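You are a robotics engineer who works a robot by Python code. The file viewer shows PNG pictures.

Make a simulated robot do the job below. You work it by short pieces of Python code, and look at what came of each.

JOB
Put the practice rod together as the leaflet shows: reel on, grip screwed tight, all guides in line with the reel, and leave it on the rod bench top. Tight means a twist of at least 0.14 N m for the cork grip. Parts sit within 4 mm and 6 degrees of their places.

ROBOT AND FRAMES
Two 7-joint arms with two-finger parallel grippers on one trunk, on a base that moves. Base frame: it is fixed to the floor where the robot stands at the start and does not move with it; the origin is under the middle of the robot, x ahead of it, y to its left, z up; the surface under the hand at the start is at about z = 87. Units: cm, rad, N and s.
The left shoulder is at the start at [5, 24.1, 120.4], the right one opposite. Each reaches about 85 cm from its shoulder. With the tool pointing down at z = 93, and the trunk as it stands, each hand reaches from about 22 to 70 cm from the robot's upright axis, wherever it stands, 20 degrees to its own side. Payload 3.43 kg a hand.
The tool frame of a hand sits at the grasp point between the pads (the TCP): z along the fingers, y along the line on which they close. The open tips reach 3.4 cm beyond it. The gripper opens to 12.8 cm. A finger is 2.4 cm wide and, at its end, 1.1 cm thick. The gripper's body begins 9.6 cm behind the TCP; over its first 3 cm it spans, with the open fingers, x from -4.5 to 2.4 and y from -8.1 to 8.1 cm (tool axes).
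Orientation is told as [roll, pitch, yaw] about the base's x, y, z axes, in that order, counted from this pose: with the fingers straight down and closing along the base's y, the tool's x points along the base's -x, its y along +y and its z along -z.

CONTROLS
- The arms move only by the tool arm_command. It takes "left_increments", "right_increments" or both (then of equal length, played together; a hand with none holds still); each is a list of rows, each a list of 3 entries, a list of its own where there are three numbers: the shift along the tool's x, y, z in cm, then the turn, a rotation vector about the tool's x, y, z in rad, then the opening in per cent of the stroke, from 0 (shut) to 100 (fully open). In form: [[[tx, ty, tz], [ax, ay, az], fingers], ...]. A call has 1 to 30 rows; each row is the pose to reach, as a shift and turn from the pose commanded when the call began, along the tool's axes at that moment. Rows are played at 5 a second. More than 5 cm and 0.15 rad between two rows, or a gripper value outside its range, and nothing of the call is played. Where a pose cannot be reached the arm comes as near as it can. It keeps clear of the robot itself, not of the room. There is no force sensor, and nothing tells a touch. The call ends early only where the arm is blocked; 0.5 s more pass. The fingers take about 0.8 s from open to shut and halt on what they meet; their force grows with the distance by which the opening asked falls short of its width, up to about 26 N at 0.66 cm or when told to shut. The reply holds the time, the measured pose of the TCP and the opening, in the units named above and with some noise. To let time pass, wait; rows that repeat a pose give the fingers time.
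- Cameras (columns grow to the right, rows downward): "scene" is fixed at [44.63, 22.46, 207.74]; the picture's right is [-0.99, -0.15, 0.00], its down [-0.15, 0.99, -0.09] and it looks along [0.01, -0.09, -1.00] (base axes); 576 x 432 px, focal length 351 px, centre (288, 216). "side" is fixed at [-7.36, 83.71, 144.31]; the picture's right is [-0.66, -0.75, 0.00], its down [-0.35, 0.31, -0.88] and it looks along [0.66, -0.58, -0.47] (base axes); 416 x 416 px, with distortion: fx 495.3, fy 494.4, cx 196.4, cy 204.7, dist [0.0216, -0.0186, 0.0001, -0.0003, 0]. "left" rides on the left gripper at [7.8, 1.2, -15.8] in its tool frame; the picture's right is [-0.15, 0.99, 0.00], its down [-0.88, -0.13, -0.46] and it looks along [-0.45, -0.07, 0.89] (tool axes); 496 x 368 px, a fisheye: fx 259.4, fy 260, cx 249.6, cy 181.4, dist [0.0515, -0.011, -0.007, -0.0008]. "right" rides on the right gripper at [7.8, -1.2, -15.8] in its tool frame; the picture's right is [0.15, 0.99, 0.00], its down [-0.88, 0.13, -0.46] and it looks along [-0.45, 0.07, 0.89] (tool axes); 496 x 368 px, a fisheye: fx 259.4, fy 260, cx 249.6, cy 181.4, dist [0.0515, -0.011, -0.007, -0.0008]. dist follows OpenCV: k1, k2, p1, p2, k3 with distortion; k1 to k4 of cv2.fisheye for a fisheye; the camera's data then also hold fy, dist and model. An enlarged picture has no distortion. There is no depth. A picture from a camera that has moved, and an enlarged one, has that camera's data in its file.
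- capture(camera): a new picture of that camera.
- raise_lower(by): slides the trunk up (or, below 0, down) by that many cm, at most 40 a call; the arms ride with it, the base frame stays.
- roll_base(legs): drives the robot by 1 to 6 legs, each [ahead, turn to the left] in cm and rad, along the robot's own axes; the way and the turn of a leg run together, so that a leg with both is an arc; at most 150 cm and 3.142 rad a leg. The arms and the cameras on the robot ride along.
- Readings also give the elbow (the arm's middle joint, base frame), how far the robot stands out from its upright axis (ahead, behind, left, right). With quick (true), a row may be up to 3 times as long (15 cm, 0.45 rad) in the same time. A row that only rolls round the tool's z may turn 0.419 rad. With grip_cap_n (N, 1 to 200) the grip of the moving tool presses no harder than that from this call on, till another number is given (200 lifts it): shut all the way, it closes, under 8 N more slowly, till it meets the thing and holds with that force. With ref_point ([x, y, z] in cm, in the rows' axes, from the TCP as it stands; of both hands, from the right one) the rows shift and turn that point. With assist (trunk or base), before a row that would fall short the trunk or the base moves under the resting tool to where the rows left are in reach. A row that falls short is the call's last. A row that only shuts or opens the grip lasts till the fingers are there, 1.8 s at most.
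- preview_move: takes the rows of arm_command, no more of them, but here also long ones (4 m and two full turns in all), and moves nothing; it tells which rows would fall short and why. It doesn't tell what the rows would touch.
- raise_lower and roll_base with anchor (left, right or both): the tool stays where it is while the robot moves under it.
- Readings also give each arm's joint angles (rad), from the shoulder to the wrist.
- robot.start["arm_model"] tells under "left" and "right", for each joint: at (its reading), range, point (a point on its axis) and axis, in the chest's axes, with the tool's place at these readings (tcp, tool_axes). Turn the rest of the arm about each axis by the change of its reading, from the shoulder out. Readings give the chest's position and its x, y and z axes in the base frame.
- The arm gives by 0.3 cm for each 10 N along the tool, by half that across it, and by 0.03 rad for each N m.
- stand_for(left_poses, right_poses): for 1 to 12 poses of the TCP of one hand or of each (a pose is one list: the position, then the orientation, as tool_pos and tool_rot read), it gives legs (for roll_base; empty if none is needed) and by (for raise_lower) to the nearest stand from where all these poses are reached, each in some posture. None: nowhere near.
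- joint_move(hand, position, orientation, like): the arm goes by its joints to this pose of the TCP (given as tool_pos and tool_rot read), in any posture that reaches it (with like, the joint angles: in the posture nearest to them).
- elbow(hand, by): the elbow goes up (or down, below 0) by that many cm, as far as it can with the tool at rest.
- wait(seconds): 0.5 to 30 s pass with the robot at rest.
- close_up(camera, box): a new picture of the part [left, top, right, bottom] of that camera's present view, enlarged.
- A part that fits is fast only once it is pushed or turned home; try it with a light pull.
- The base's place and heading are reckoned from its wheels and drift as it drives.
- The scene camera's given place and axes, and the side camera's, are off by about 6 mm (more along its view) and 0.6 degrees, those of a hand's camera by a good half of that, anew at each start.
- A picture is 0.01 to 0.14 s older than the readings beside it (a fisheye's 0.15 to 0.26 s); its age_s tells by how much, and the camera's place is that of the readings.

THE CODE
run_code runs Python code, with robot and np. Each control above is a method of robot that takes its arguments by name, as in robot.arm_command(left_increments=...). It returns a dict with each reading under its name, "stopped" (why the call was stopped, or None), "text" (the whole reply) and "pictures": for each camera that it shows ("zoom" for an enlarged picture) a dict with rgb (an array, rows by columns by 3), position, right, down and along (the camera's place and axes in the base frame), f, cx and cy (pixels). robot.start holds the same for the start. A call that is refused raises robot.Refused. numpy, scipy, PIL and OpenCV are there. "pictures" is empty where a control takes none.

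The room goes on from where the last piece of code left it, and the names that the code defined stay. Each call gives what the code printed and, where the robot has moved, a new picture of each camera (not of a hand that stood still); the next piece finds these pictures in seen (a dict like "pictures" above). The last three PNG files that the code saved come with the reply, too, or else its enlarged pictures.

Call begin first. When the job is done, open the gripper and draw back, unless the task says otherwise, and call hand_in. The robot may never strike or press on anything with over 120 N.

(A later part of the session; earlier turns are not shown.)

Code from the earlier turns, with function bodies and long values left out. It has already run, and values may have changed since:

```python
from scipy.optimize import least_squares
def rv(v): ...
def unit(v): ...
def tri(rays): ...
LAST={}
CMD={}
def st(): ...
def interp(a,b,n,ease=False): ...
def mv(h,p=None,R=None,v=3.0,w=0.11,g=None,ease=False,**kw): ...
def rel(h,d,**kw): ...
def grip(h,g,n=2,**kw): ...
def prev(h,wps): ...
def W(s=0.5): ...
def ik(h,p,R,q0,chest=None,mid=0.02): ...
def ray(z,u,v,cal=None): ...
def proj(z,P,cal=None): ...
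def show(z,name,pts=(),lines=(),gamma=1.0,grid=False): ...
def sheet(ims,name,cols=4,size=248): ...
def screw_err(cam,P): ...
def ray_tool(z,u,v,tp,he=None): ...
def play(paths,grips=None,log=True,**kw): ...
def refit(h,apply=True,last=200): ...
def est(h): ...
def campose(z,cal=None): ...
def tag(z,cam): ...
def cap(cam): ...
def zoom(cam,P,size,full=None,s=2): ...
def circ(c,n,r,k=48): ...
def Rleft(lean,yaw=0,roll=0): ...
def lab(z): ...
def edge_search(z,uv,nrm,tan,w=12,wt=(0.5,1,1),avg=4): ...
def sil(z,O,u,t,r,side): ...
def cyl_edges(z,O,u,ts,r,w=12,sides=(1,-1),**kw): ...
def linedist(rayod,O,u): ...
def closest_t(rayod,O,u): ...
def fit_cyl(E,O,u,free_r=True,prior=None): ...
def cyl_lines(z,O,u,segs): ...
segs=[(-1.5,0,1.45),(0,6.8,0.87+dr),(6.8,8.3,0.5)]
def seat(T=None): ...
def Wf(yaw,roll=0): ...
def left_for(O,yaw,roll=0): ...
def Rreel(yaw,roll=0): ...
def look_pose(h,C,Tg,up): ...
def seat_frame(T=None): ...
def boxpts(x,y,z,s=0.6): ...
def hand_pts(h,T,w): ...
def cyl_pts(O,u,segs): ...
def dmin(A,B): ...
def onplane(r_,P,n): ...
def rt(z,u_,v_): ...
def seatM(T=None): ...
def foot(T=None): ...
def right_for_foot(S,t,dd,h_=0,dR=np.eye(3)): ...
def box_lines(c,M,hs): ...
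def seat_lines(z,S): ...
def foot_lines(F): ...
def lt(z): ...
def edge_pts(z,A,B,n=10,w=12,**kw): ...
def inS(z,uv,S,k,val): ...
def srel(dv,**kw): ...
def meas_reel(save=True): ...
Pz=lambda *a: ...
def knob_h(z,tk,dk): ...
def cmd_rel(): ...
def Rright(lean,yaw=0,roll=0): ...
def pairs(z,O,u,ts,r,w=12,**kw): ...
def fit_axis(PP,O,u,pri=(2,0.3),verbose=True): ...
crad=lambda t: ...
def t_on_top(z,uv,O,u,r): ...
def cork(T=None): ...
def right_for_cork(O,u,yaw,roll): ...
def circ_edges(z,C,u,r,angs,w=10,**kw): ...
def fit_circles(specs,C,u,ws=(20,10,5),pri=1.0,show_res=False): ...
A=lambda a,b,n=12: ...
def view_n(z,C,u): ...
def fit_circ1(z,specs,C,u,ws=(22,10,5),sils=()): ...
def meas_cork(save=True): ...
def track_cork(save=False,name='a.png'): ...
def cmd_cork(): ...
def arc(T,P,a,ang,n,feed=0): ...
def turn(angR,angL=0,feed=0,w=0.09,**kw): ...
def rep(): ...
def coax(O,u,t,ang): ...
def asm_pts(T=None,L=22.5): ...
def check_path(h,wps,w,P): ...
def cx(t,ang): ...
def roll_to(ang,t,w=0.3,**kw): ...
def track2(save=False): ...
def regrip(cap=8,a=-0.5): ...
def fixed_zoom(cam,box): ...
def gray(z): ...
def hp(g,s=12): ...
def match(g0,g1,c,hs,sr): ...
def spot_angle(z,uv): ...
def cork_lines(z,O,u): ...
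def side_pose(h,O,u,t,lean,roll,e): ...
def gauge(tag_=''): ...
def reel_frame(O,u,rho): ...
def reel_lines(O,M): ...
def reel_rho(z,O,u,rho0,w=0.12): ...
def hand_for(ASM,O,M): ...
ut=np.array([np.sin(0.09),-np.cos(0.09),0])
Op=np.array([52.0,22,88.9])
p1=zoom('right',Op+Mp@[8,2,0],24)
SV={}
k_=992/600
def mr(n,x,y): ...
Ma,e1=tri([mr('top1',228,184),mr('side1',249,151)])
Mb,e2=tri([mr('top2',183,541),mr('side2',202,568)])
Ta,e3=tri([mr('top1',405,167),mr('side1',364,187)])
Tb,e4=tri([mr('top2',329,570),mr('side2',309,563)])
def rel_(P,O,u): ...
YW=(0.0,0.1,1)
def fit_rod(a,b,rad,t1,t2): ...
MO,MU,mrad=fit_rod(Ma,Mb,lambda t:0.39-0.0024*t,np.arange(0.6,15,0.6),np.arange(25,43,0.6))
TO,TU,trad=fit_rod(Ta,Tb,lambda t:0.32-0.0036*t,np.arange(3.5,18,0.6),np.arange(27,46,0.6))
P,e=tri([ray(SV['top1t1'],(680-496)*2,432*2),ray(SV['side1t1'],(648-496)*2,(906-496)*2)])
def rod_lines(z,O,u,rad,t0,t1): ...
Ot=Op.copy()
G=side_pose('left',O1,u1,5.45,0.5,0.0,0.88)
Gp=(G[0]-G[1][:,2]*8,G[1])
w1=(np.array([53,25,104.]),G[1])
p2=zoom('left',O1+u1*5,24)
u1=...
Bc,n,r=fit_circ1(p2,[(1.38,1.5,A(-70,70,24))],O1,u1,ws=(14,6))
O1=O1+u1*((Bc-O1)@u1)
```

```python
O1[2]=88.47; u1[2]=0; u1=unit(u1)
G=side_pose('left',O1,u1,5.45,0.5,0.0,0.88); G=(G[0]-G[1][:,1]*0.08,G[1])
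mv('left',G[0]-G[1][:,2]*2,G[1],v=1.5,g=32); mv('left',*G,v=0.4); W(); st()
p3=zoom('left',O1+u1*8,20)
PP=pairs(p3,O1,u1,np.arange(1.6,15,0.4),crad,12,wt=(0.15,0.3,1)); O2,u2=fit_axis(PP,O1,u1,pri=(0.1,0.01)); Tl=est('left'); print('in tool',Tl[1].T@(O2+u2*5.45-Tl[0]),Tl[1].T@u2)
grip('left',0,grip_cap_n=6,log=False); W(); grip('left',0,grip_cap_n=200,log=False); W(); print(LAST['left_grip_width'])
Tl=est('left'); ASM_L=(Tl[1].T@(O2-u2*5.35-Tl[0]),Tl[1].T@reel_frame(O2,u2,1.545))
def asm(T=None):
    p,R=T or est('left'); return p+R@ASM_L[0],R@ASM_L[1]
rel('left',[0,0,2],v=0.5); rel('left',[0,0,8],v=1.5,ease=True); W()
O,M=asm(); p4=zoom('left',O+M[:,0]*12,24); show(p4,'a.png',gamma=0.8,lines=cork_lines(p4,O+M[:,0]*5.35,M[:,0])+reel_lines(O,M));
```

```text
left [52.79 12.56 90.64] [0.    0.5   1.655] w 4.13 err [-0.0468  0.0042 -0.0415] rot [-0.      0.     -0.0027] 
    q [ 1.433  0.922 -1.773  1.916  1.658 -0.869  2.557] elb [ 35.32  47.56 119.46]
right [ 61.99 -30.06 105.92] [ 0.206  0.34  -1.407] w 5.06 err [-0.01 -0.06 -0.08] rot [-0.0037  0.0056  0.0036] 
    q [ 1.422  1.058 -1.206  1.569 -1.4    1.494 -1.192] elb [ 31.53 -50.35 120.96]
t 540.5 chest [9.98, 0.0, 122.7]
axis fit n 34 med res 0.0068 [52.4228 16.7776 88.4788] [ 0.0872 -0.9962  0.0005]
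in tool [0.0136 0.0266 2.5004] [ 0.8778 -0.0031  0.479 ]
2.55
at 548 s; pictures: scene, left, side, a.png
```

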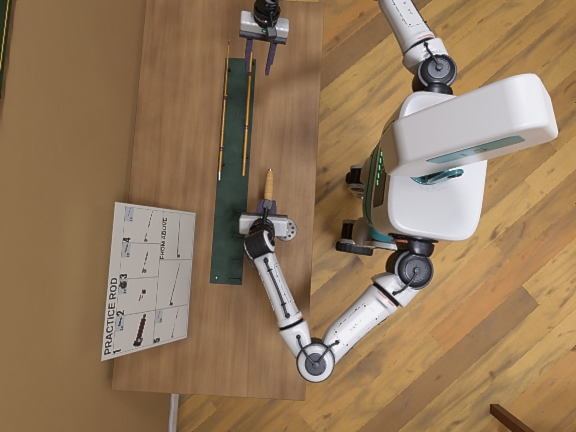

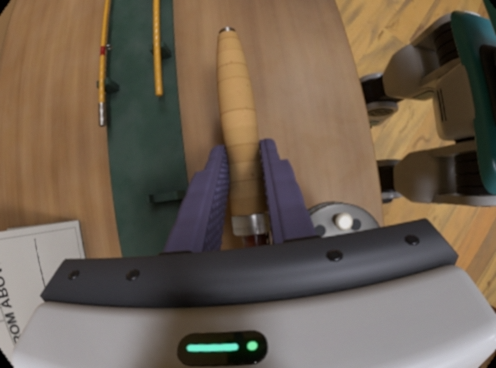

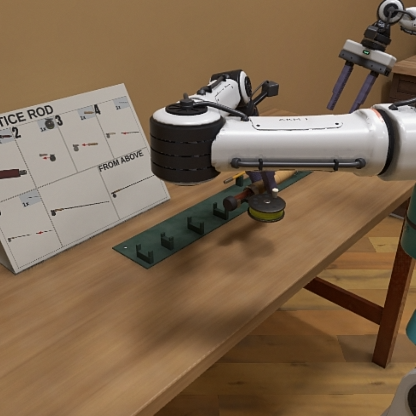

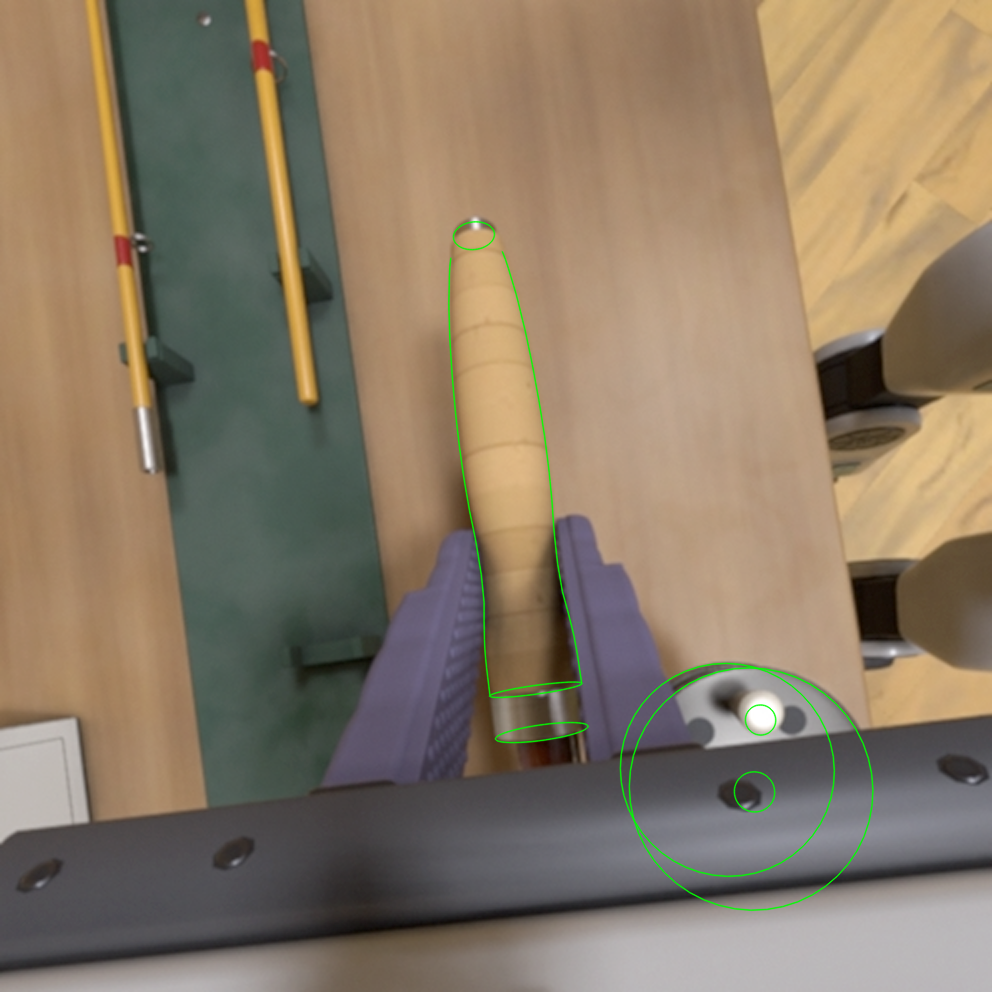

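```python
qL=np.array(LAST['left_joint angles']); qR=np.array(LAST['right_joint angles'])
for Oc in ([58,42,104],[60,38,104],[56,40,106],[62,42,104]):
  for yaw in (0,-0.1):
    u=Wf(yaw)@[0,-1,0]; Oc=np.array(Oc,float); o=[]
    for rho in (0.75,0.9,1.05):
        L=hand_for(ASM_L,Oc,reel_frame(Oc,u,rho)); q,e,m=ik('left',*L,qL,mid=0.05)
        Rm=side_pose('right',Oc,u,21.8+12-3,0.45,rho-0.4,1.0); q2,e2,m2=ik('right',*Rm,qR,mid=0.05)
        Rt=side_pose('right',Oc,u,21.8+44-3+8,0.45,rho-0.5,1.0); q3,e3,m3=ik('right',*Rt,qR,mid=0.05)
        o.append([round(m,2) if e<.1 else -1,round(m2,2) if e2<.1 else -1,round(m3,2) if e3<.1 else -1])
    print(Oc,yaw,np.array(o).tolist())
```

```text
[ 58.  42. 104.] 0 [[0.39, 0.41, 0.35], [0.47, 0.29, 0.23], [0.57, -1.0, 0.08]]
[ 58.  42. 104.] -0.1 [[0.44, 0.53, 0.42], [0.51, 0.47, 0.33], [0.6, 0.39, 0.24]]
[ 60.  38. 104.] 0 [[0.37, 0.48, 0.28], [0.46, 0.34, 0.13], [0.57, -1.0, -1.0]]
[ 60.  38. 104.] -0.1 [[0.41, 0.61, 0.36], [0.49, 0.54, 0.26], [0.59, 0.4, 0.16]]
[ 56.  40. 106.] 0 [[0.28, 0.53, 0.31], [0.36, 0.44, 0.2], [0.46, 0.29, 0.07]]
[ 56.  40. 106.] -0.1 [[0.32, 0.63, 0.35], [0.4, 0.58, 0.27], [0.49, 0.52, 0.19]]
[ 62.  42. 104.] 0 [[0.52, 0.23, 0.31], [0.61, -1.0, 0.15], [0.72, -1.0, -1.0]]
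[ 62.  42. 104.] -0.1 [[0.57, 0.44, 0.41], [0.65, 0.34, 0.31], [0.75, -1.0, 0.2]]
at 548 s; pictures: none, as the robot has not moved
```

```python
uw=Wf(-0.1)@np.array([0,-1.,0]); Oc=np.array([58,41,104.]); Lw=hand_for(ASM_L,Oc,reel_frame(Oc,uw,0.9))
mv('left',*Lw,v=2,w=0.06,ease=True)
def asm_pts2(T=None,L=22):
    O,M=asm(T); return np.vstack([cyl_pts(O,M[:,0],[(-1.5,21.8,1.5),(21.8,max(22,L),0.5)]),cyl_pts(O+M@[3.1,6,0],M[:,2],[(-1.3,3.2,3.6)])])
va=side_pose('right',Oc,uw,31,1.25,0.0,0); va=(va[0]+[0,0,1],va[1]); vb=side_pose('right',Oc,uw,22,0.7,0.5,-6)
w1=(np.array([57,-8,110.]),Rright(0.8,-0.1,0))
check_path('right',[w1,va,vb],5,np.vstack([asm_pts2(),hand_pts('left',CMD['left'],2.5)])); prev('right',[w1,va,vb])
mv('right',*w1); mv('right',*va,v=2); W(); O,M=asm(); q1=zoom('right',O+M@[10,2.5,0],17)
mv('right',*vb,v=2); W(); O,M=asm(); q2=zoom('right',O+M@[13,1,0],24); q3=zoom('left',O+M@[18,0,0],14); st()
for z,n in ((q1,'a.png'),(q2,'b.png'),(q3,'c.png')): show(z,n,gamma=0.8,lines=cork_lines(z,O+M[:,0]*5.35,M[:,0])+reel_lines(O,M))
```

```text
clearance [23.8, 9.0, 5.4]
every row is in reach
left [ 55.76  31.5  105.85] [-0.706  0.391  1.154] w 2.55 err [ 0.0005 -0.083   0.0814] rot [0.0008 0.0016 0.0017] 
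    q [ 1.508  1.59  -1.517  2.037  1.934 -0.843  1.609] elb [ 16.48  55.34 122.64]
right [ 58.71  12.81 110.44] [-0.62   0.598 -2.049] w 5.06 err [0.0813 0.0696 0.1306] rot [-0.0026  0.0012  0.0055] 
    q [ 1.491  0.094 -1.278  1.033 -1.058  1.368 -0.386] elb [ 45.9  -25.22 120.83]
t 558.9 chest [9.95, -0.02, 122.51]
at 559 s; pictures: scene, right, left, side, a.png, b.png, c.png
```

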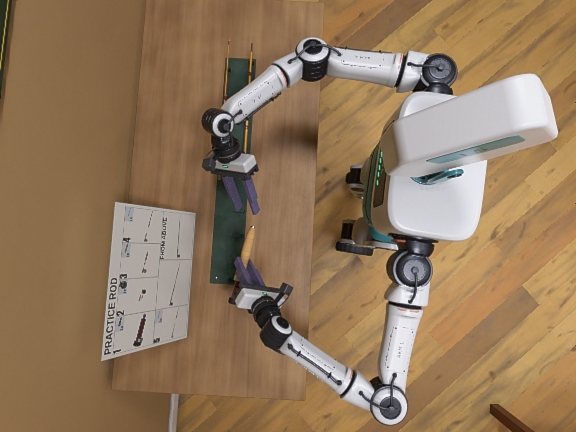

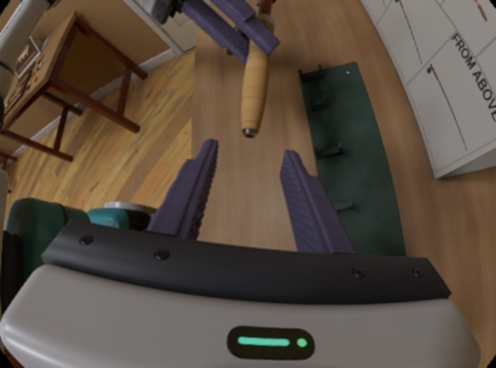

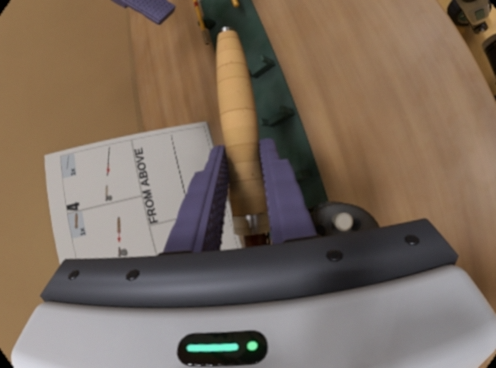

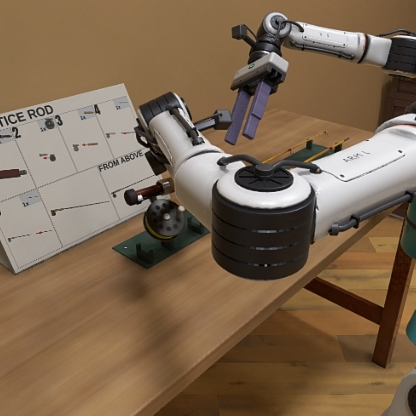

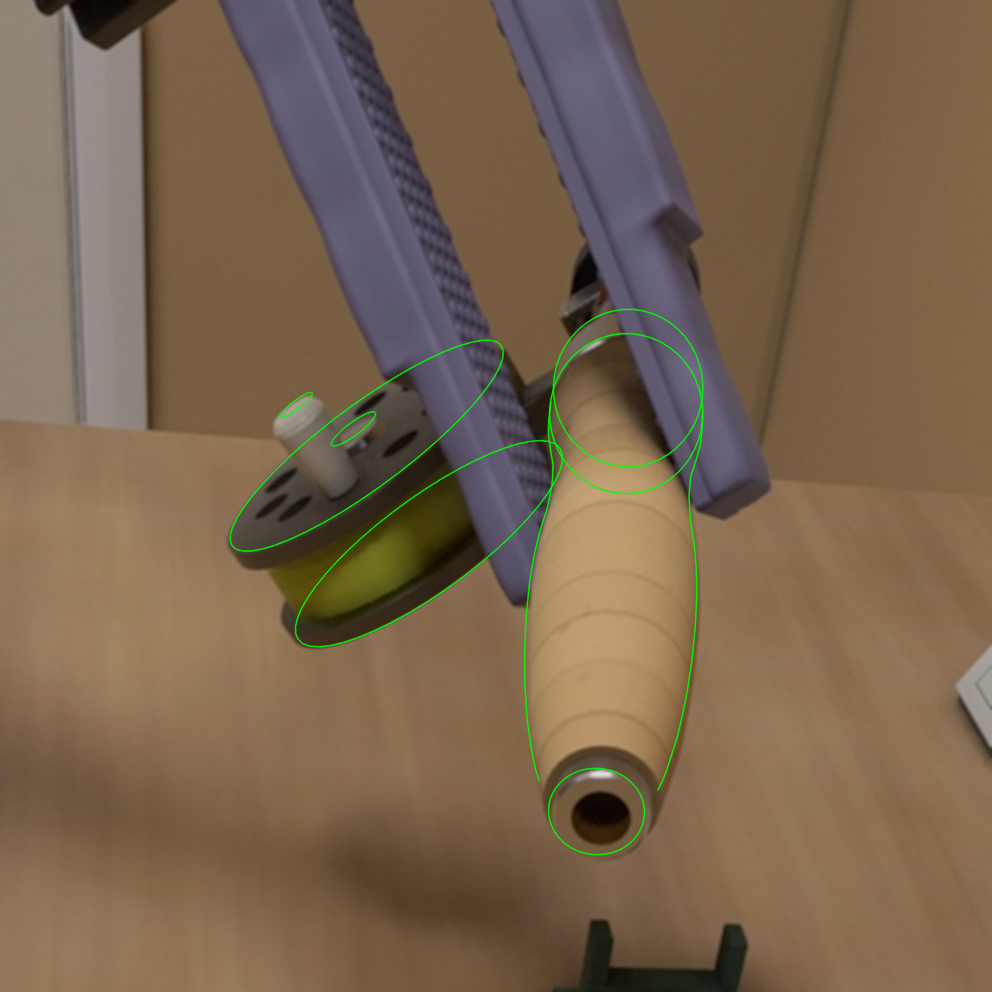

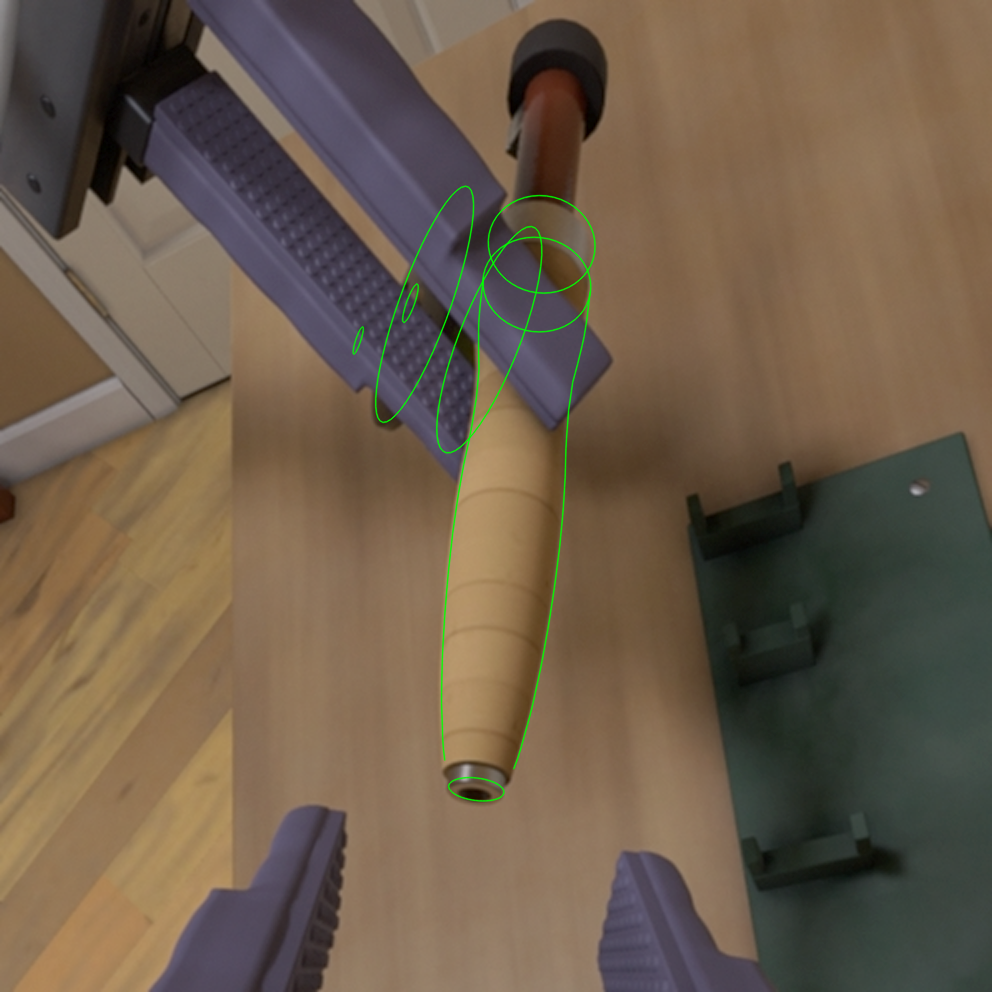

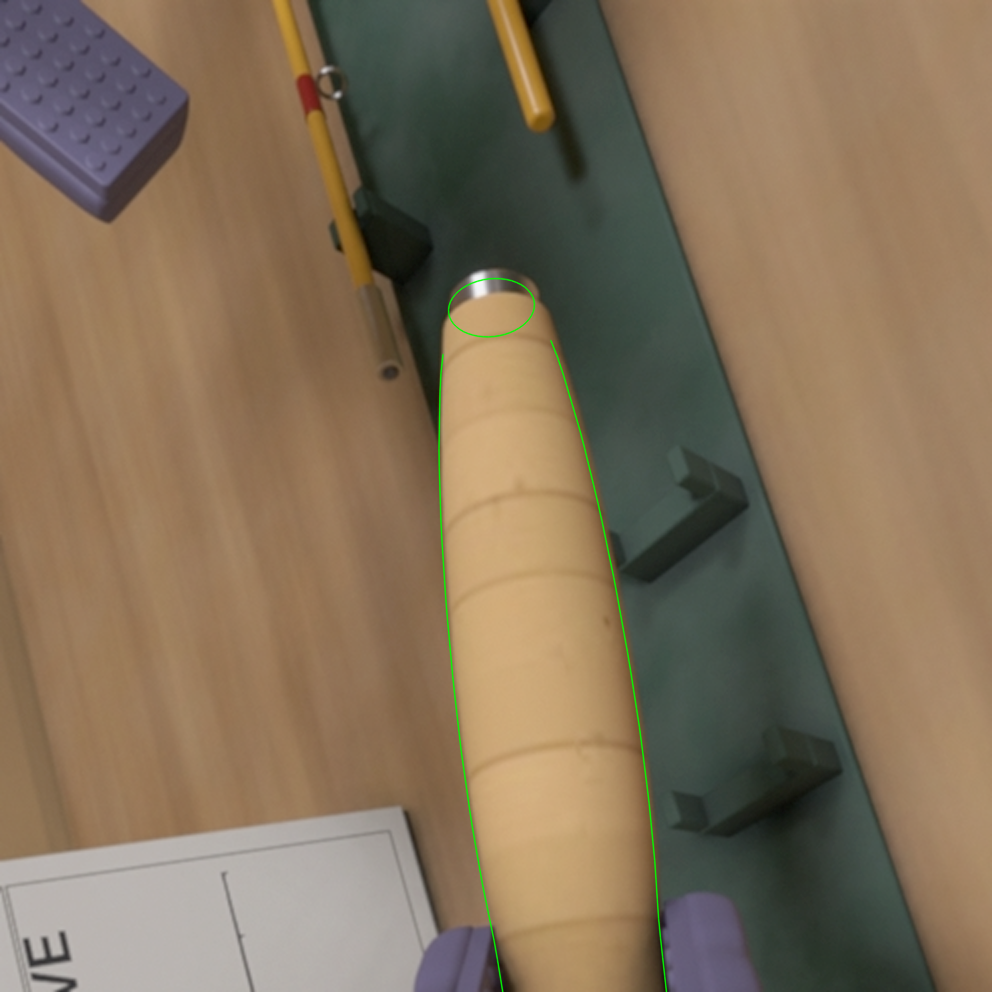

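```python
def ring_edges(z,C,n,r,angs,ref,w,**kw):
    a=unit(ref-n*(ref@n)); b=np.cross(n,a); out=[]; H,Wd=z['img'].shape[:2]
    for g in np.radians(angs):
        f=lambda g:C+r*(np.cos(g)*a+np.sin(g)*b)
        p=proj(z,f(g)); tan=unit(proj(z,f(g+0.01))-p); nrm=np.array([-tan[1],tan[0]])
        if not(w<p[0]<Wd-w and w<p[1]<H-w): continue
        e=edge_search(z,p,nrm,tan,w,avg=2,**kw)
        if e is not None: out.append((f(g),e,nrm))
    return out
def fit_pose(items,O,M,ws=(12,6,4),pri=(0.3,0.02,0.1),c_t=12):
    "items: (z,'ring',centre,normal,r,angs,ref) or (z,'sil',ts,r) in the model frame (u,d,h)"
    for w_ in ws:
        E=[]
        for it in items:
            z=it[0]
            if it[1]=='ring': E+=[(z,M.T@(P-O),e,n) for P,e,n in ring_edges(z,O+M@it[2],M@it[3],it[4],it[5],M@it[6],w_)]
            else:
                for _,e,r,sd,t in cyl_edges(z,O,M[:,0],it[2],it[3],w_,**(it[4] if len(it)>4 else {})):
                    P=sil(z,O,M[:,0],t,r,sd); tan=unit(proj(z,sil(z,O,M[:,0],t+0.1,r,sd))-proj(z,P)); E.append((z,M.T@(P-O),e,np.array([-tan[1],tan[0]])))
        def par(x):
            Rr=rv(M@x[3:]); c=O+M[:,0]*c_t; return c+M@x[:3]+Rr@(O-c),Rr@M
        def f(x):
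            O2,M2=par(x); return np.r_[[(proj(z,O2+M2@p)-e)@n for z,p,e,n in E],x[:3]/pri[0],x[3]/pri[2],x[4:]/pri[1]]
        s=least_squares(f,np.zeros(6),loss='soft_l1'); s=least_squares(f,s.x,loss='cauchy'); O,M=par(s.x)
    print('pose fit n',len(E),'med res %.2f px'%np.median(abs(s.fun[:-6])))
    return O,M
def rho_of(M):
    u=M[:,0]; M0=reel_frame(0,u,0); v=M0.T@M[:,1]; return np.arctan2(v[2],v[1])
ex,ey,ez=np.eye(3); cr2=lambda t:crad(t-5.35)
O,M=asm(q1['poses']['left'])
it1=[(q1,'ring',[21.8,0,0],ex,0.415,A(0,345,24),ey),(q1,'sil',A(14,20,14),cr2),(q1,'ring',[3.09,5.98,1.22],ez,3.58,np.r_[A(-100,10,16)],ey),(q1,'ring',[3.09,5.98,-1.22],ez,3.58,np.r_[A(0,100,16)],ey),(q1,'ring',[3.09,5.98,1.22],ez,3.58,np.r_[A(10,100,10)],ey)]
Oa,Ma_=fit_pose(it1,O,M); print('rho',rho_of(M),rho_of(Ma_),M.T@(Oa+Ma_[:,0]*12-O),M.T@Ma_[:,0])
show(q1,'a.png',gamma=0.8,lines=cork_lines(q1,Oa+Ma_[:,0]*5.35,Ma_[:,0])+reel_lines(Oa,Ma_))
O,M=asm(q2['poses']['left'])
it2=[(q2,'sil',A(13.5,20.5,20),cr2),(q2,'sil',A(1.5,4,8),0.875),(q2,'sil',A(-1,-0.2,4),1.42),(q3,'sil',A(13,20.5,24),cr2),(q3,'ring',[21.8,0,0],ex,0.68,A(-60,60,12),ez)]
Ob,Mb_=fit_pose(it2,O,M,pri=(0.3,0.03,0.001)); print(M.T@(Ob+Mb_[:,0]*12-O),M.T@Mb_[:,0])
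show(q2,'b.png',gamma=0.8,lines=cork_lines(q2,Ob+Mb_[:,0]*5.35,Mb_[:,0])+cyl_lines(q2,Ob,Mb_[:,0],segs[:2]));
```

```text
pose fit n 94 med res 0.48 px
rho 0.9017044458399924 0.9046169135845915 [12.2493 -0.0667  0.0229] [ 1.     -0.0024 -0.0025]
pose fit n 124 med res 0.69 px
[11.777   0.0479  0.0461] [ 1.      0.0006 -0.0031]
at 559 s; pictures: a.png, b.png
```

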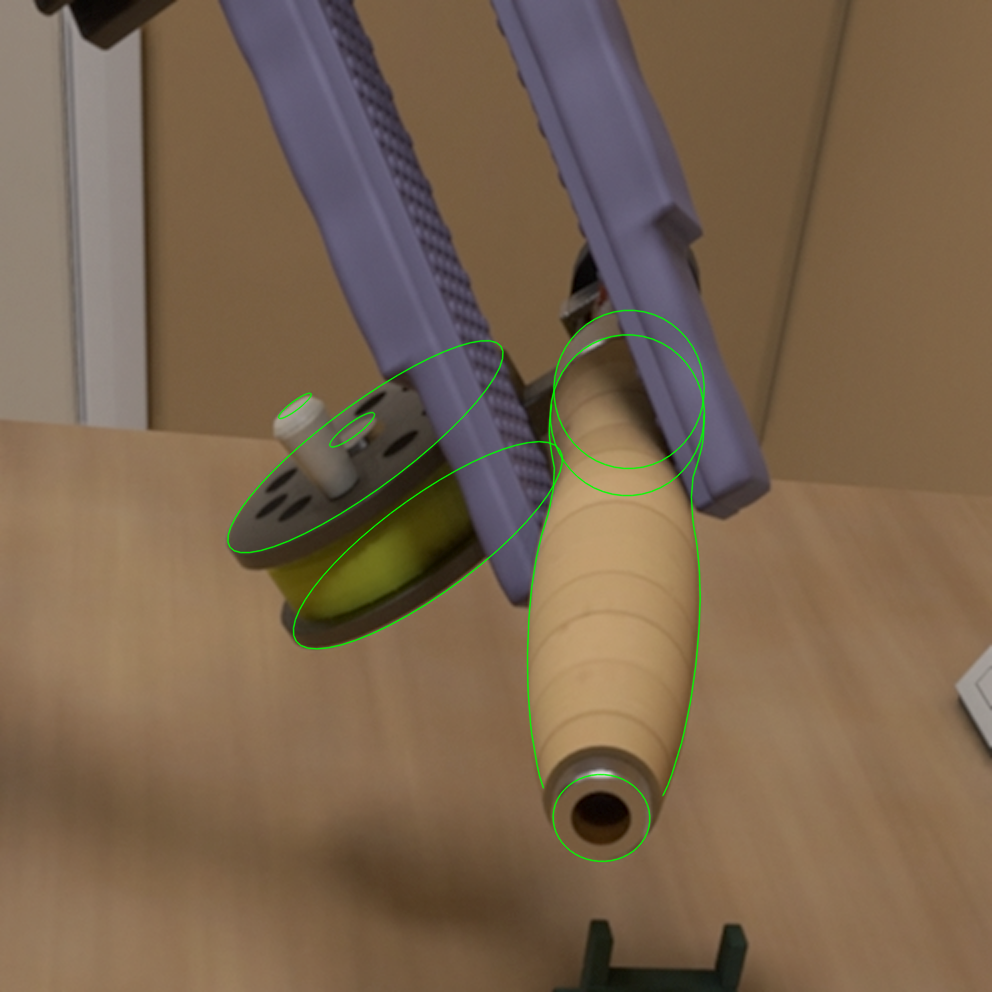

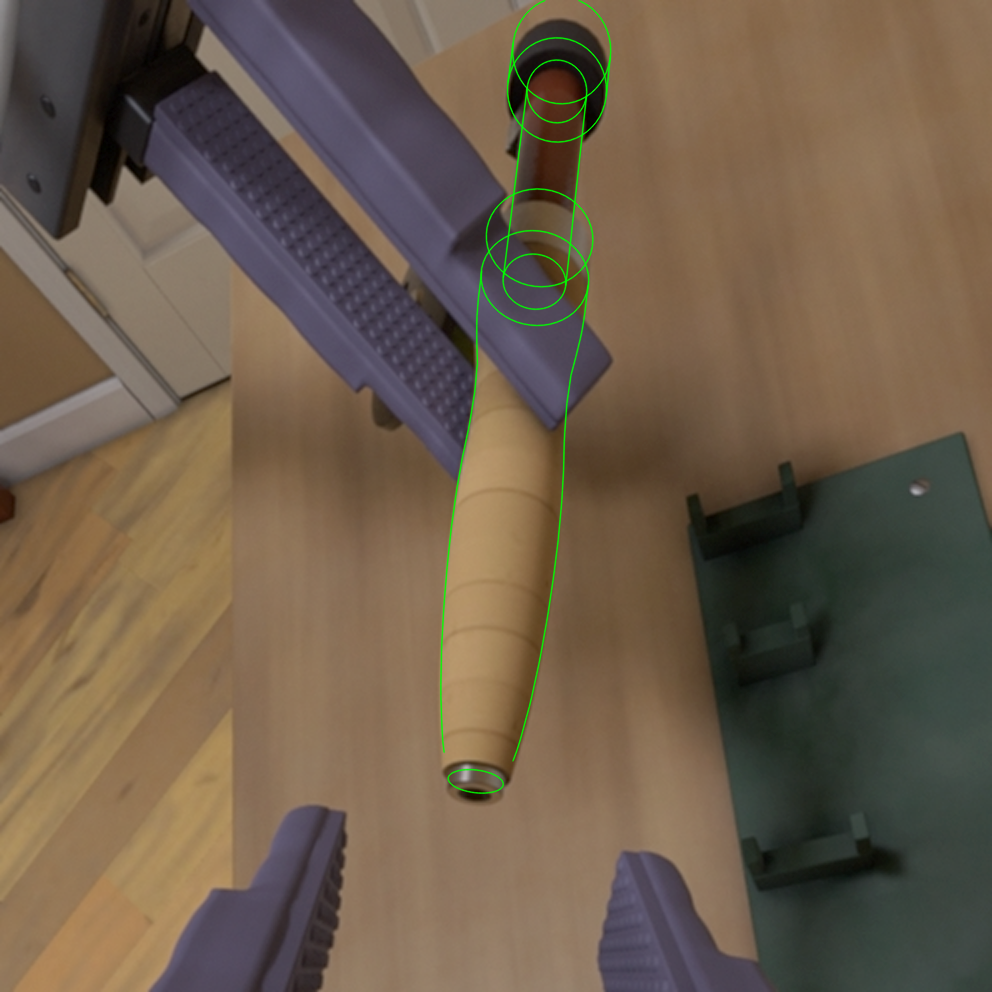

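```python
import inspect
st()
print(CMD['left'],CMD['right'])
```

```text
left [ 55.76  31.5  105.85] [-0.706  0.391  1.154] w 2.55 err [ 0.0005 -0.083   0.0814] rot [0.0008 0.0016 0.0017] 
    q [ 1.508  1.59  -1.517  2.037  1.934 -0.843  1.609] elb [ 16.48  55.34 122.64]
right [ 58.71  12.81 110.44] [-0.62   0.598 -2.049] w 5.06 err [0.0813 0.0696 0.1306] rot [-0.0026  0.0012  0.0055] 
    q [ 1.491  0.094 -1.278  1.033 -1.058  1.368 -0.386] elb [ 45.9  -25.22 120.83]
t 558.9 chest [9.95, -0.02, 122.51]
(array([ 55.7595,  31.583 , 105.7686]), array([[-0.3764, -0.7948,  0.4761],
       [-0.8444,  0.0829, -0.5292],
       [ 0.3811, -0.6012, -0.7024]])) (array([ 58.6287,  12.7404, 110.3094]), array([[ 0.3837,  0.8732, -0.3005],
       [ 0.7302, -0.0876,  0.6776],
       [ 0.5654, -0.4794, -0.6712]]))
at 559 s; pictures: none, as the robot has not moved
```

```python
from PIL import Image
a=robot.capture(camera='scene')['pictures']['scene']['rgb']; b=robot.capture(camera='side')['pictures']['side']['rgb']
Image.fromarray(a).resize((1152,864),Image.LANCZOS).save('o1.png'); Image.fromarray(b).resize((832,832),Image.LANCZOS).save('o2.png')
```

```text
at 559 s; pictures: o1.png, o2.png
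```

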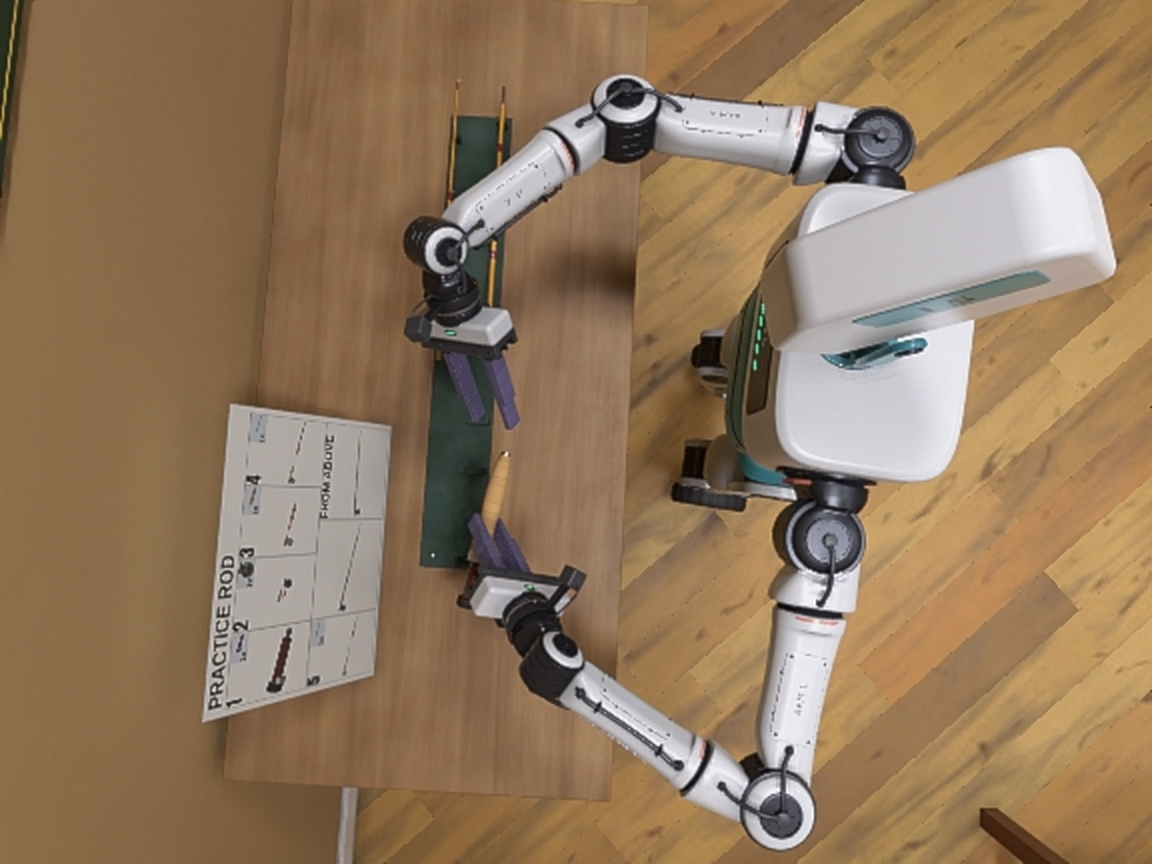

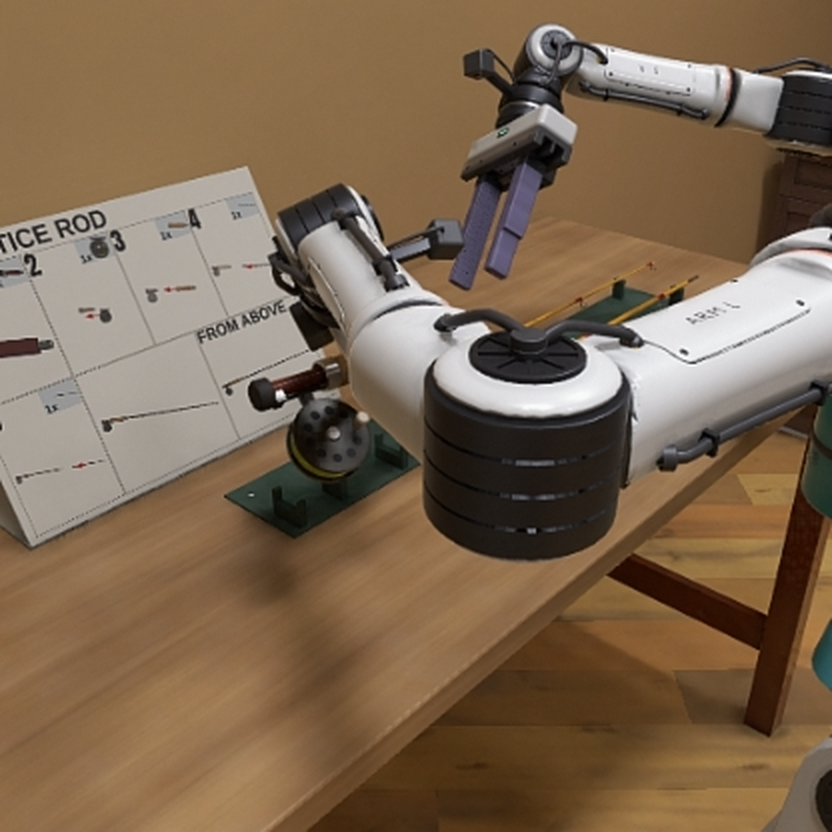

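```python
MO=np.array(MO,float);MU=unit(np.array(MU,float))
Tg=side_pose('right',MO,MU,12,0.45,-0.6,1.0)
Th=side_pose('right',MO,MU,12,0.45,-0.6,-4)
w1=(np.array([57,-4,110.]),CMD['right'][1])
w2=(np.array([58,-10,104.]),Rright(0.5,0.1,-0.2))
P=np.vstack([asm_pts2(),hand_pts('left',CMD['left'],2.6)])
check_path('right',[w1,w2,Th,Tg],5,P)
r=prev('right',[w1,w2,Th,Tg])
print(Tg[0],Th[0])
H=hand_pts('right',Tg,2.5); print('min z',H[:,2].min())
q=np.array([1.491,0.094,-1.278,1.033,-1.058,1.368,-0.386])
a=CMD['right']
for b in [w1,w2,Th,Tg]:
    for T_ in interp(a,b,6):
        q,e,m=ik('right',T_[0],T_[1],q)
    print(np.round(q,2),round(e,3),round(m,2)); a=b
```

```text
clearance [6.8, 20.9, 26.9, 28.0]
every row is in reach
[ 63.3288 -10.8722  92.2045] [ 61.0219 -13.313   95.9087]
min z 87.8293572954636
[ 1.59  0.6  -1.5   1.39 -0.79  1.36 -0.54] 0.0 0.65
[ 1.51  0.83 -1.43  1.84 -1.41  1.16 -0.75] 0.0 0.68
[ 1.05  0.97 -1.25  2.   -2.02  0.86 -0.78] 0.0 0.51
[ 1.02  0.85 -1.29  1.86 -2.1   0.81 -0.78] 0.0 0.65
at 559 s; pictures: scene, side
```

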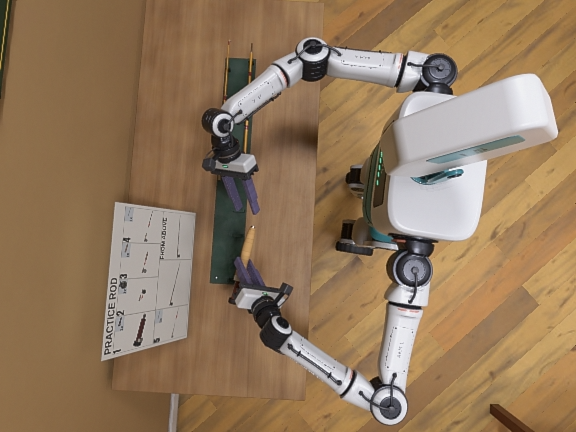

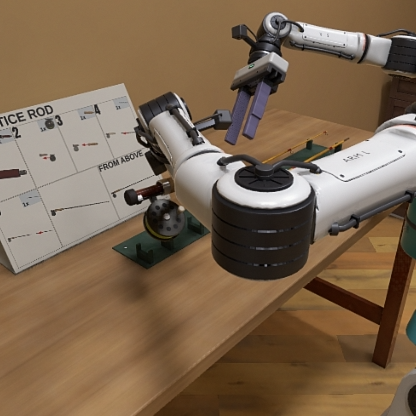

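```python
mv('right',*w1,v=3.5,w=0.11)
mv('right',*w2,v=3.5,w=0.11,g=20)
mv('right',*Th,v=2.5,w=0.11,ease=True)
W(0.6); st()
z=zoom('right',MO+MU*10,22); zmid0=z
show(z,'a.png',pts=[MO,MO+MU*12],lines=rod_lines(z,MO,MU,mrad,0,22))
z2=zoom('right',MO+MU*4,10)
show(z2,'b.png',pts=[MO],lines=rod_lines(z2,MO,MU,mrad,0,22))
```

```text
left [ 55.76  31.5  105.85] [-0.706  0.391  1.154] w 2.55 err [ 0.0005 -0.083   0.0814] rot [0.0008 0.0016 0.0017] 
    q [ 1.508  1.59  -1.518  2.037  1.932 -0.843  1.609] elb [ 16.39  55.2  122.65]
right [ 61.09 -13.13  96.01] [ 0.652  0.373 -1.198] w 2.6 err [0.0681 0.183  0.1013] rot [ 0.0009 -0.0004  0.0042] 
    q [ 1.159  0.986 -1.384  2.    -2.011  0.798 -0.745] elb [ 32.57 -49.06 115.64]
t 564.5 chest [10.14, 0.09, 122.63]
at 564 s; pictures: scene, right, side, a.png, b.png
```

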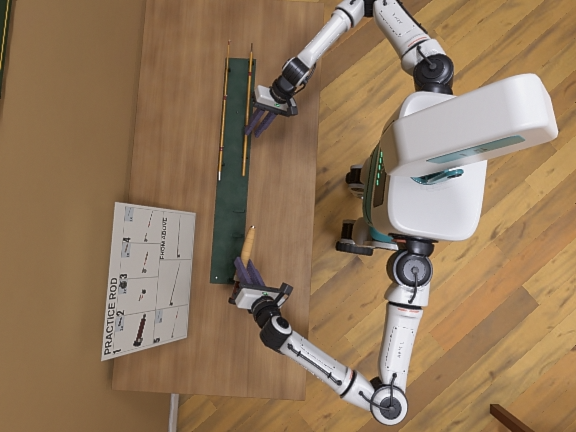

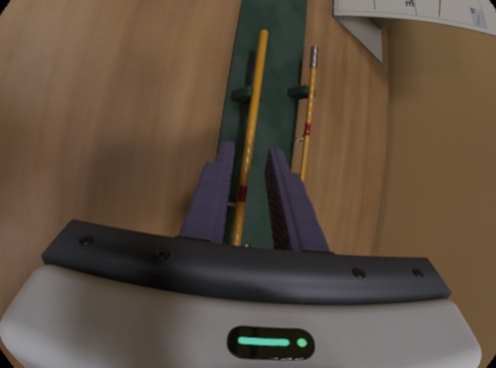

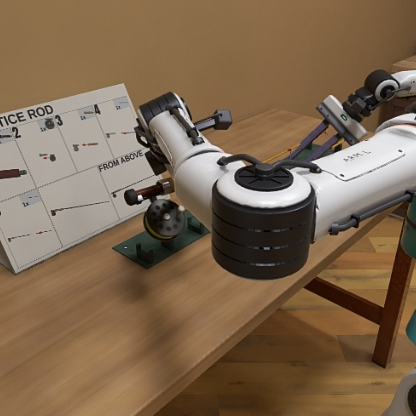

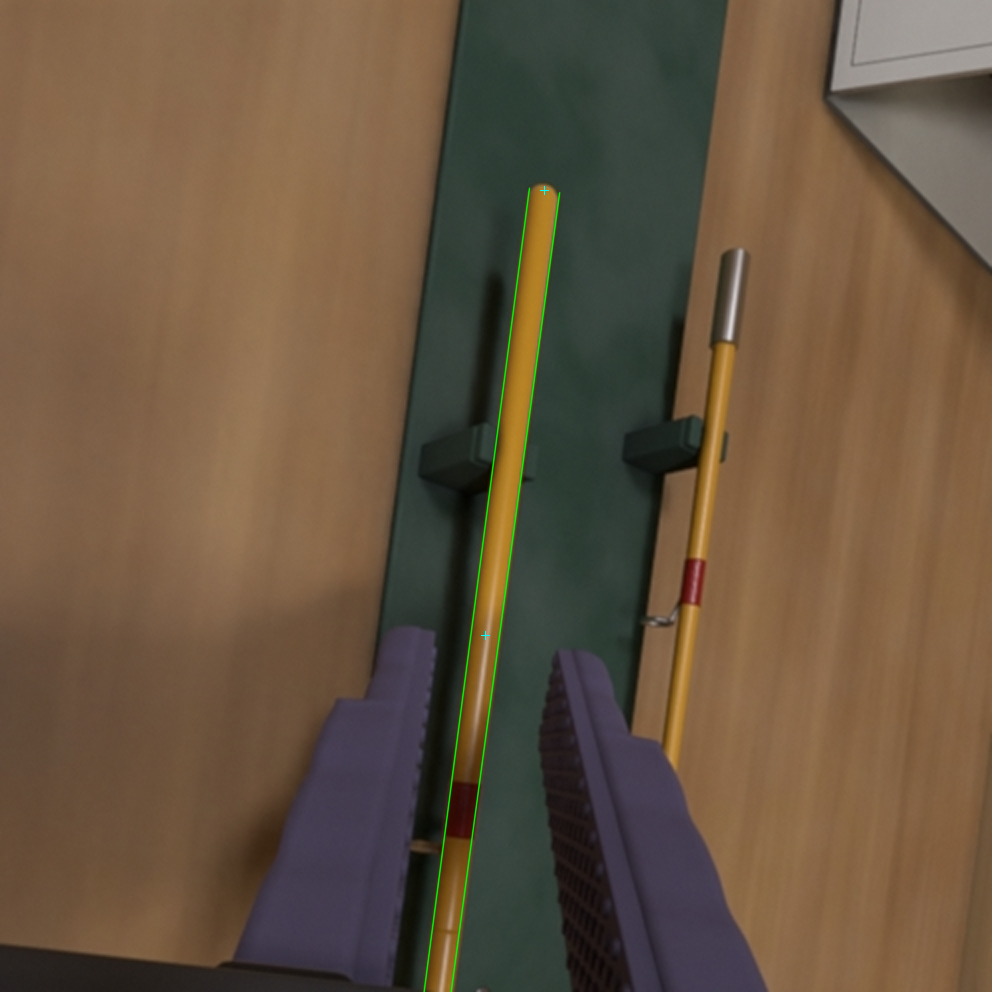

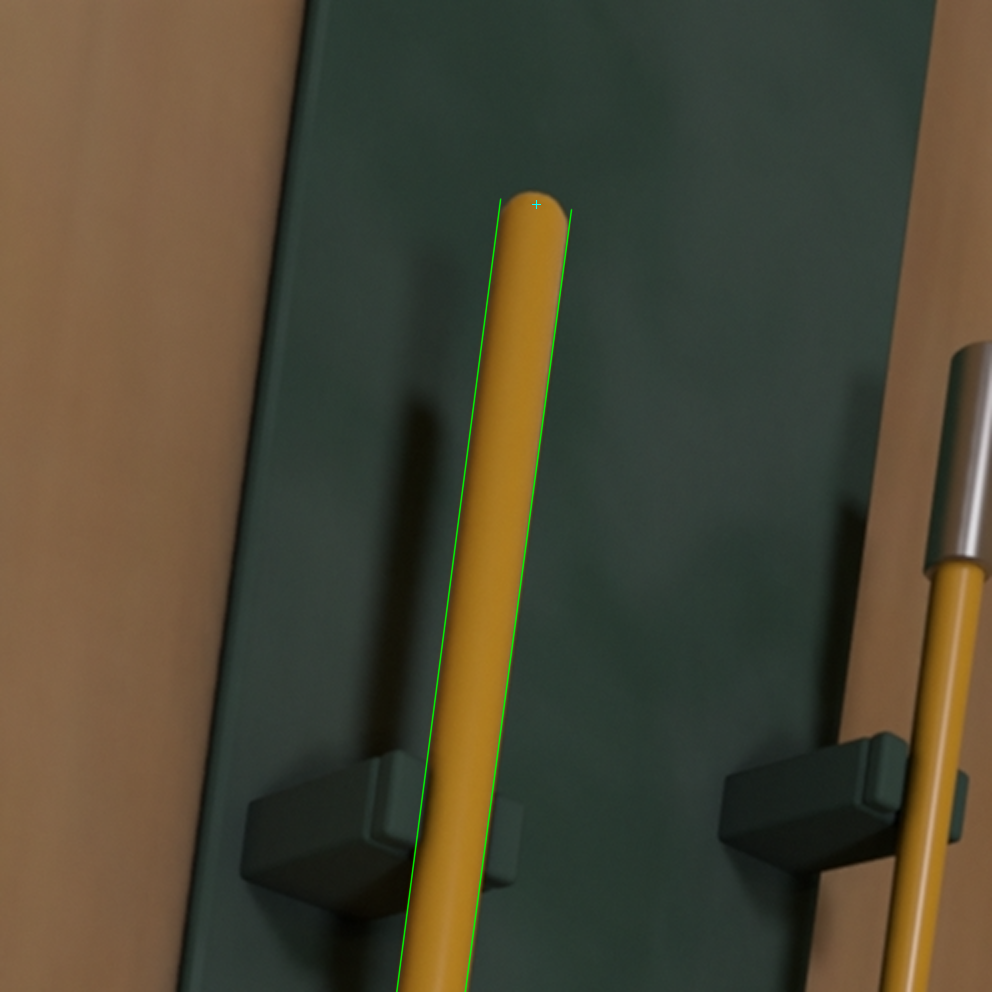

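```python
Tg2=(Tg[0]+Tg[1]@[0,0.05,0],Tg[1])
mv('right',*Tg2,v=1.2,ease=True); W(0.6)
grip('right',12,n=3); st()
z=zoom('right',MO+MU*9,16)
show(z,'a.png',pts=[MO,MO+MU*12],lines=rod_lines(z,MO,MU,mrad,0,16))
PP=pairs(z,MO,MU,np.r_[np.arange(0.8,6,0.3),np.arange(8.5,10.5,0.3)],lambda t:mrad[0]+mrad[1]*t,w=10,wt=YW)
O2,u2=fit_axis(PP,MO,MU,pri=(0.1,0.01))
p,R=CMD['right']; print('rod in tool at t=12', R.T@(O2+u2*12-p), R.T@u2)
```

```text
left [ 55.76  31.5  105.85] [-0.706  0.391  1.154] w 2.55 err [ 0.0005 -0.083   0.0814] rot [0.0008 0.0016 0.0017] 
    q [ 1.508  1.59  -1.518  2.037  1.932 -0.843  1.609] elb [ 16.39  55.2  122.65]
right [ 63.33 -10.88  92.14] [ 0.652  0.373 -1.198] w 1.61 err [-0.0398 -0.0118 -0.0927] rot [ 0.0009 -0.0004  0.0042] 
    q [ 1.108  0.859 -1.407  1.861 -2.084  0.752 -0.742] elb [ 34.59 -46.39 113.19]
t 568.2 chest [10.14, 0.09, 122.63]
axis fit n 25 med res 0.0010 [63.2193  2.2374 90.4898] [ 0.103  -0.9947 -0.004 ]
rod in tool at t=12 [ 0.0009 -0.025   2.3982] [-0.9004  0.0022 -0.4351]
at 568 s; pictures: scene, right, side, a.png
```

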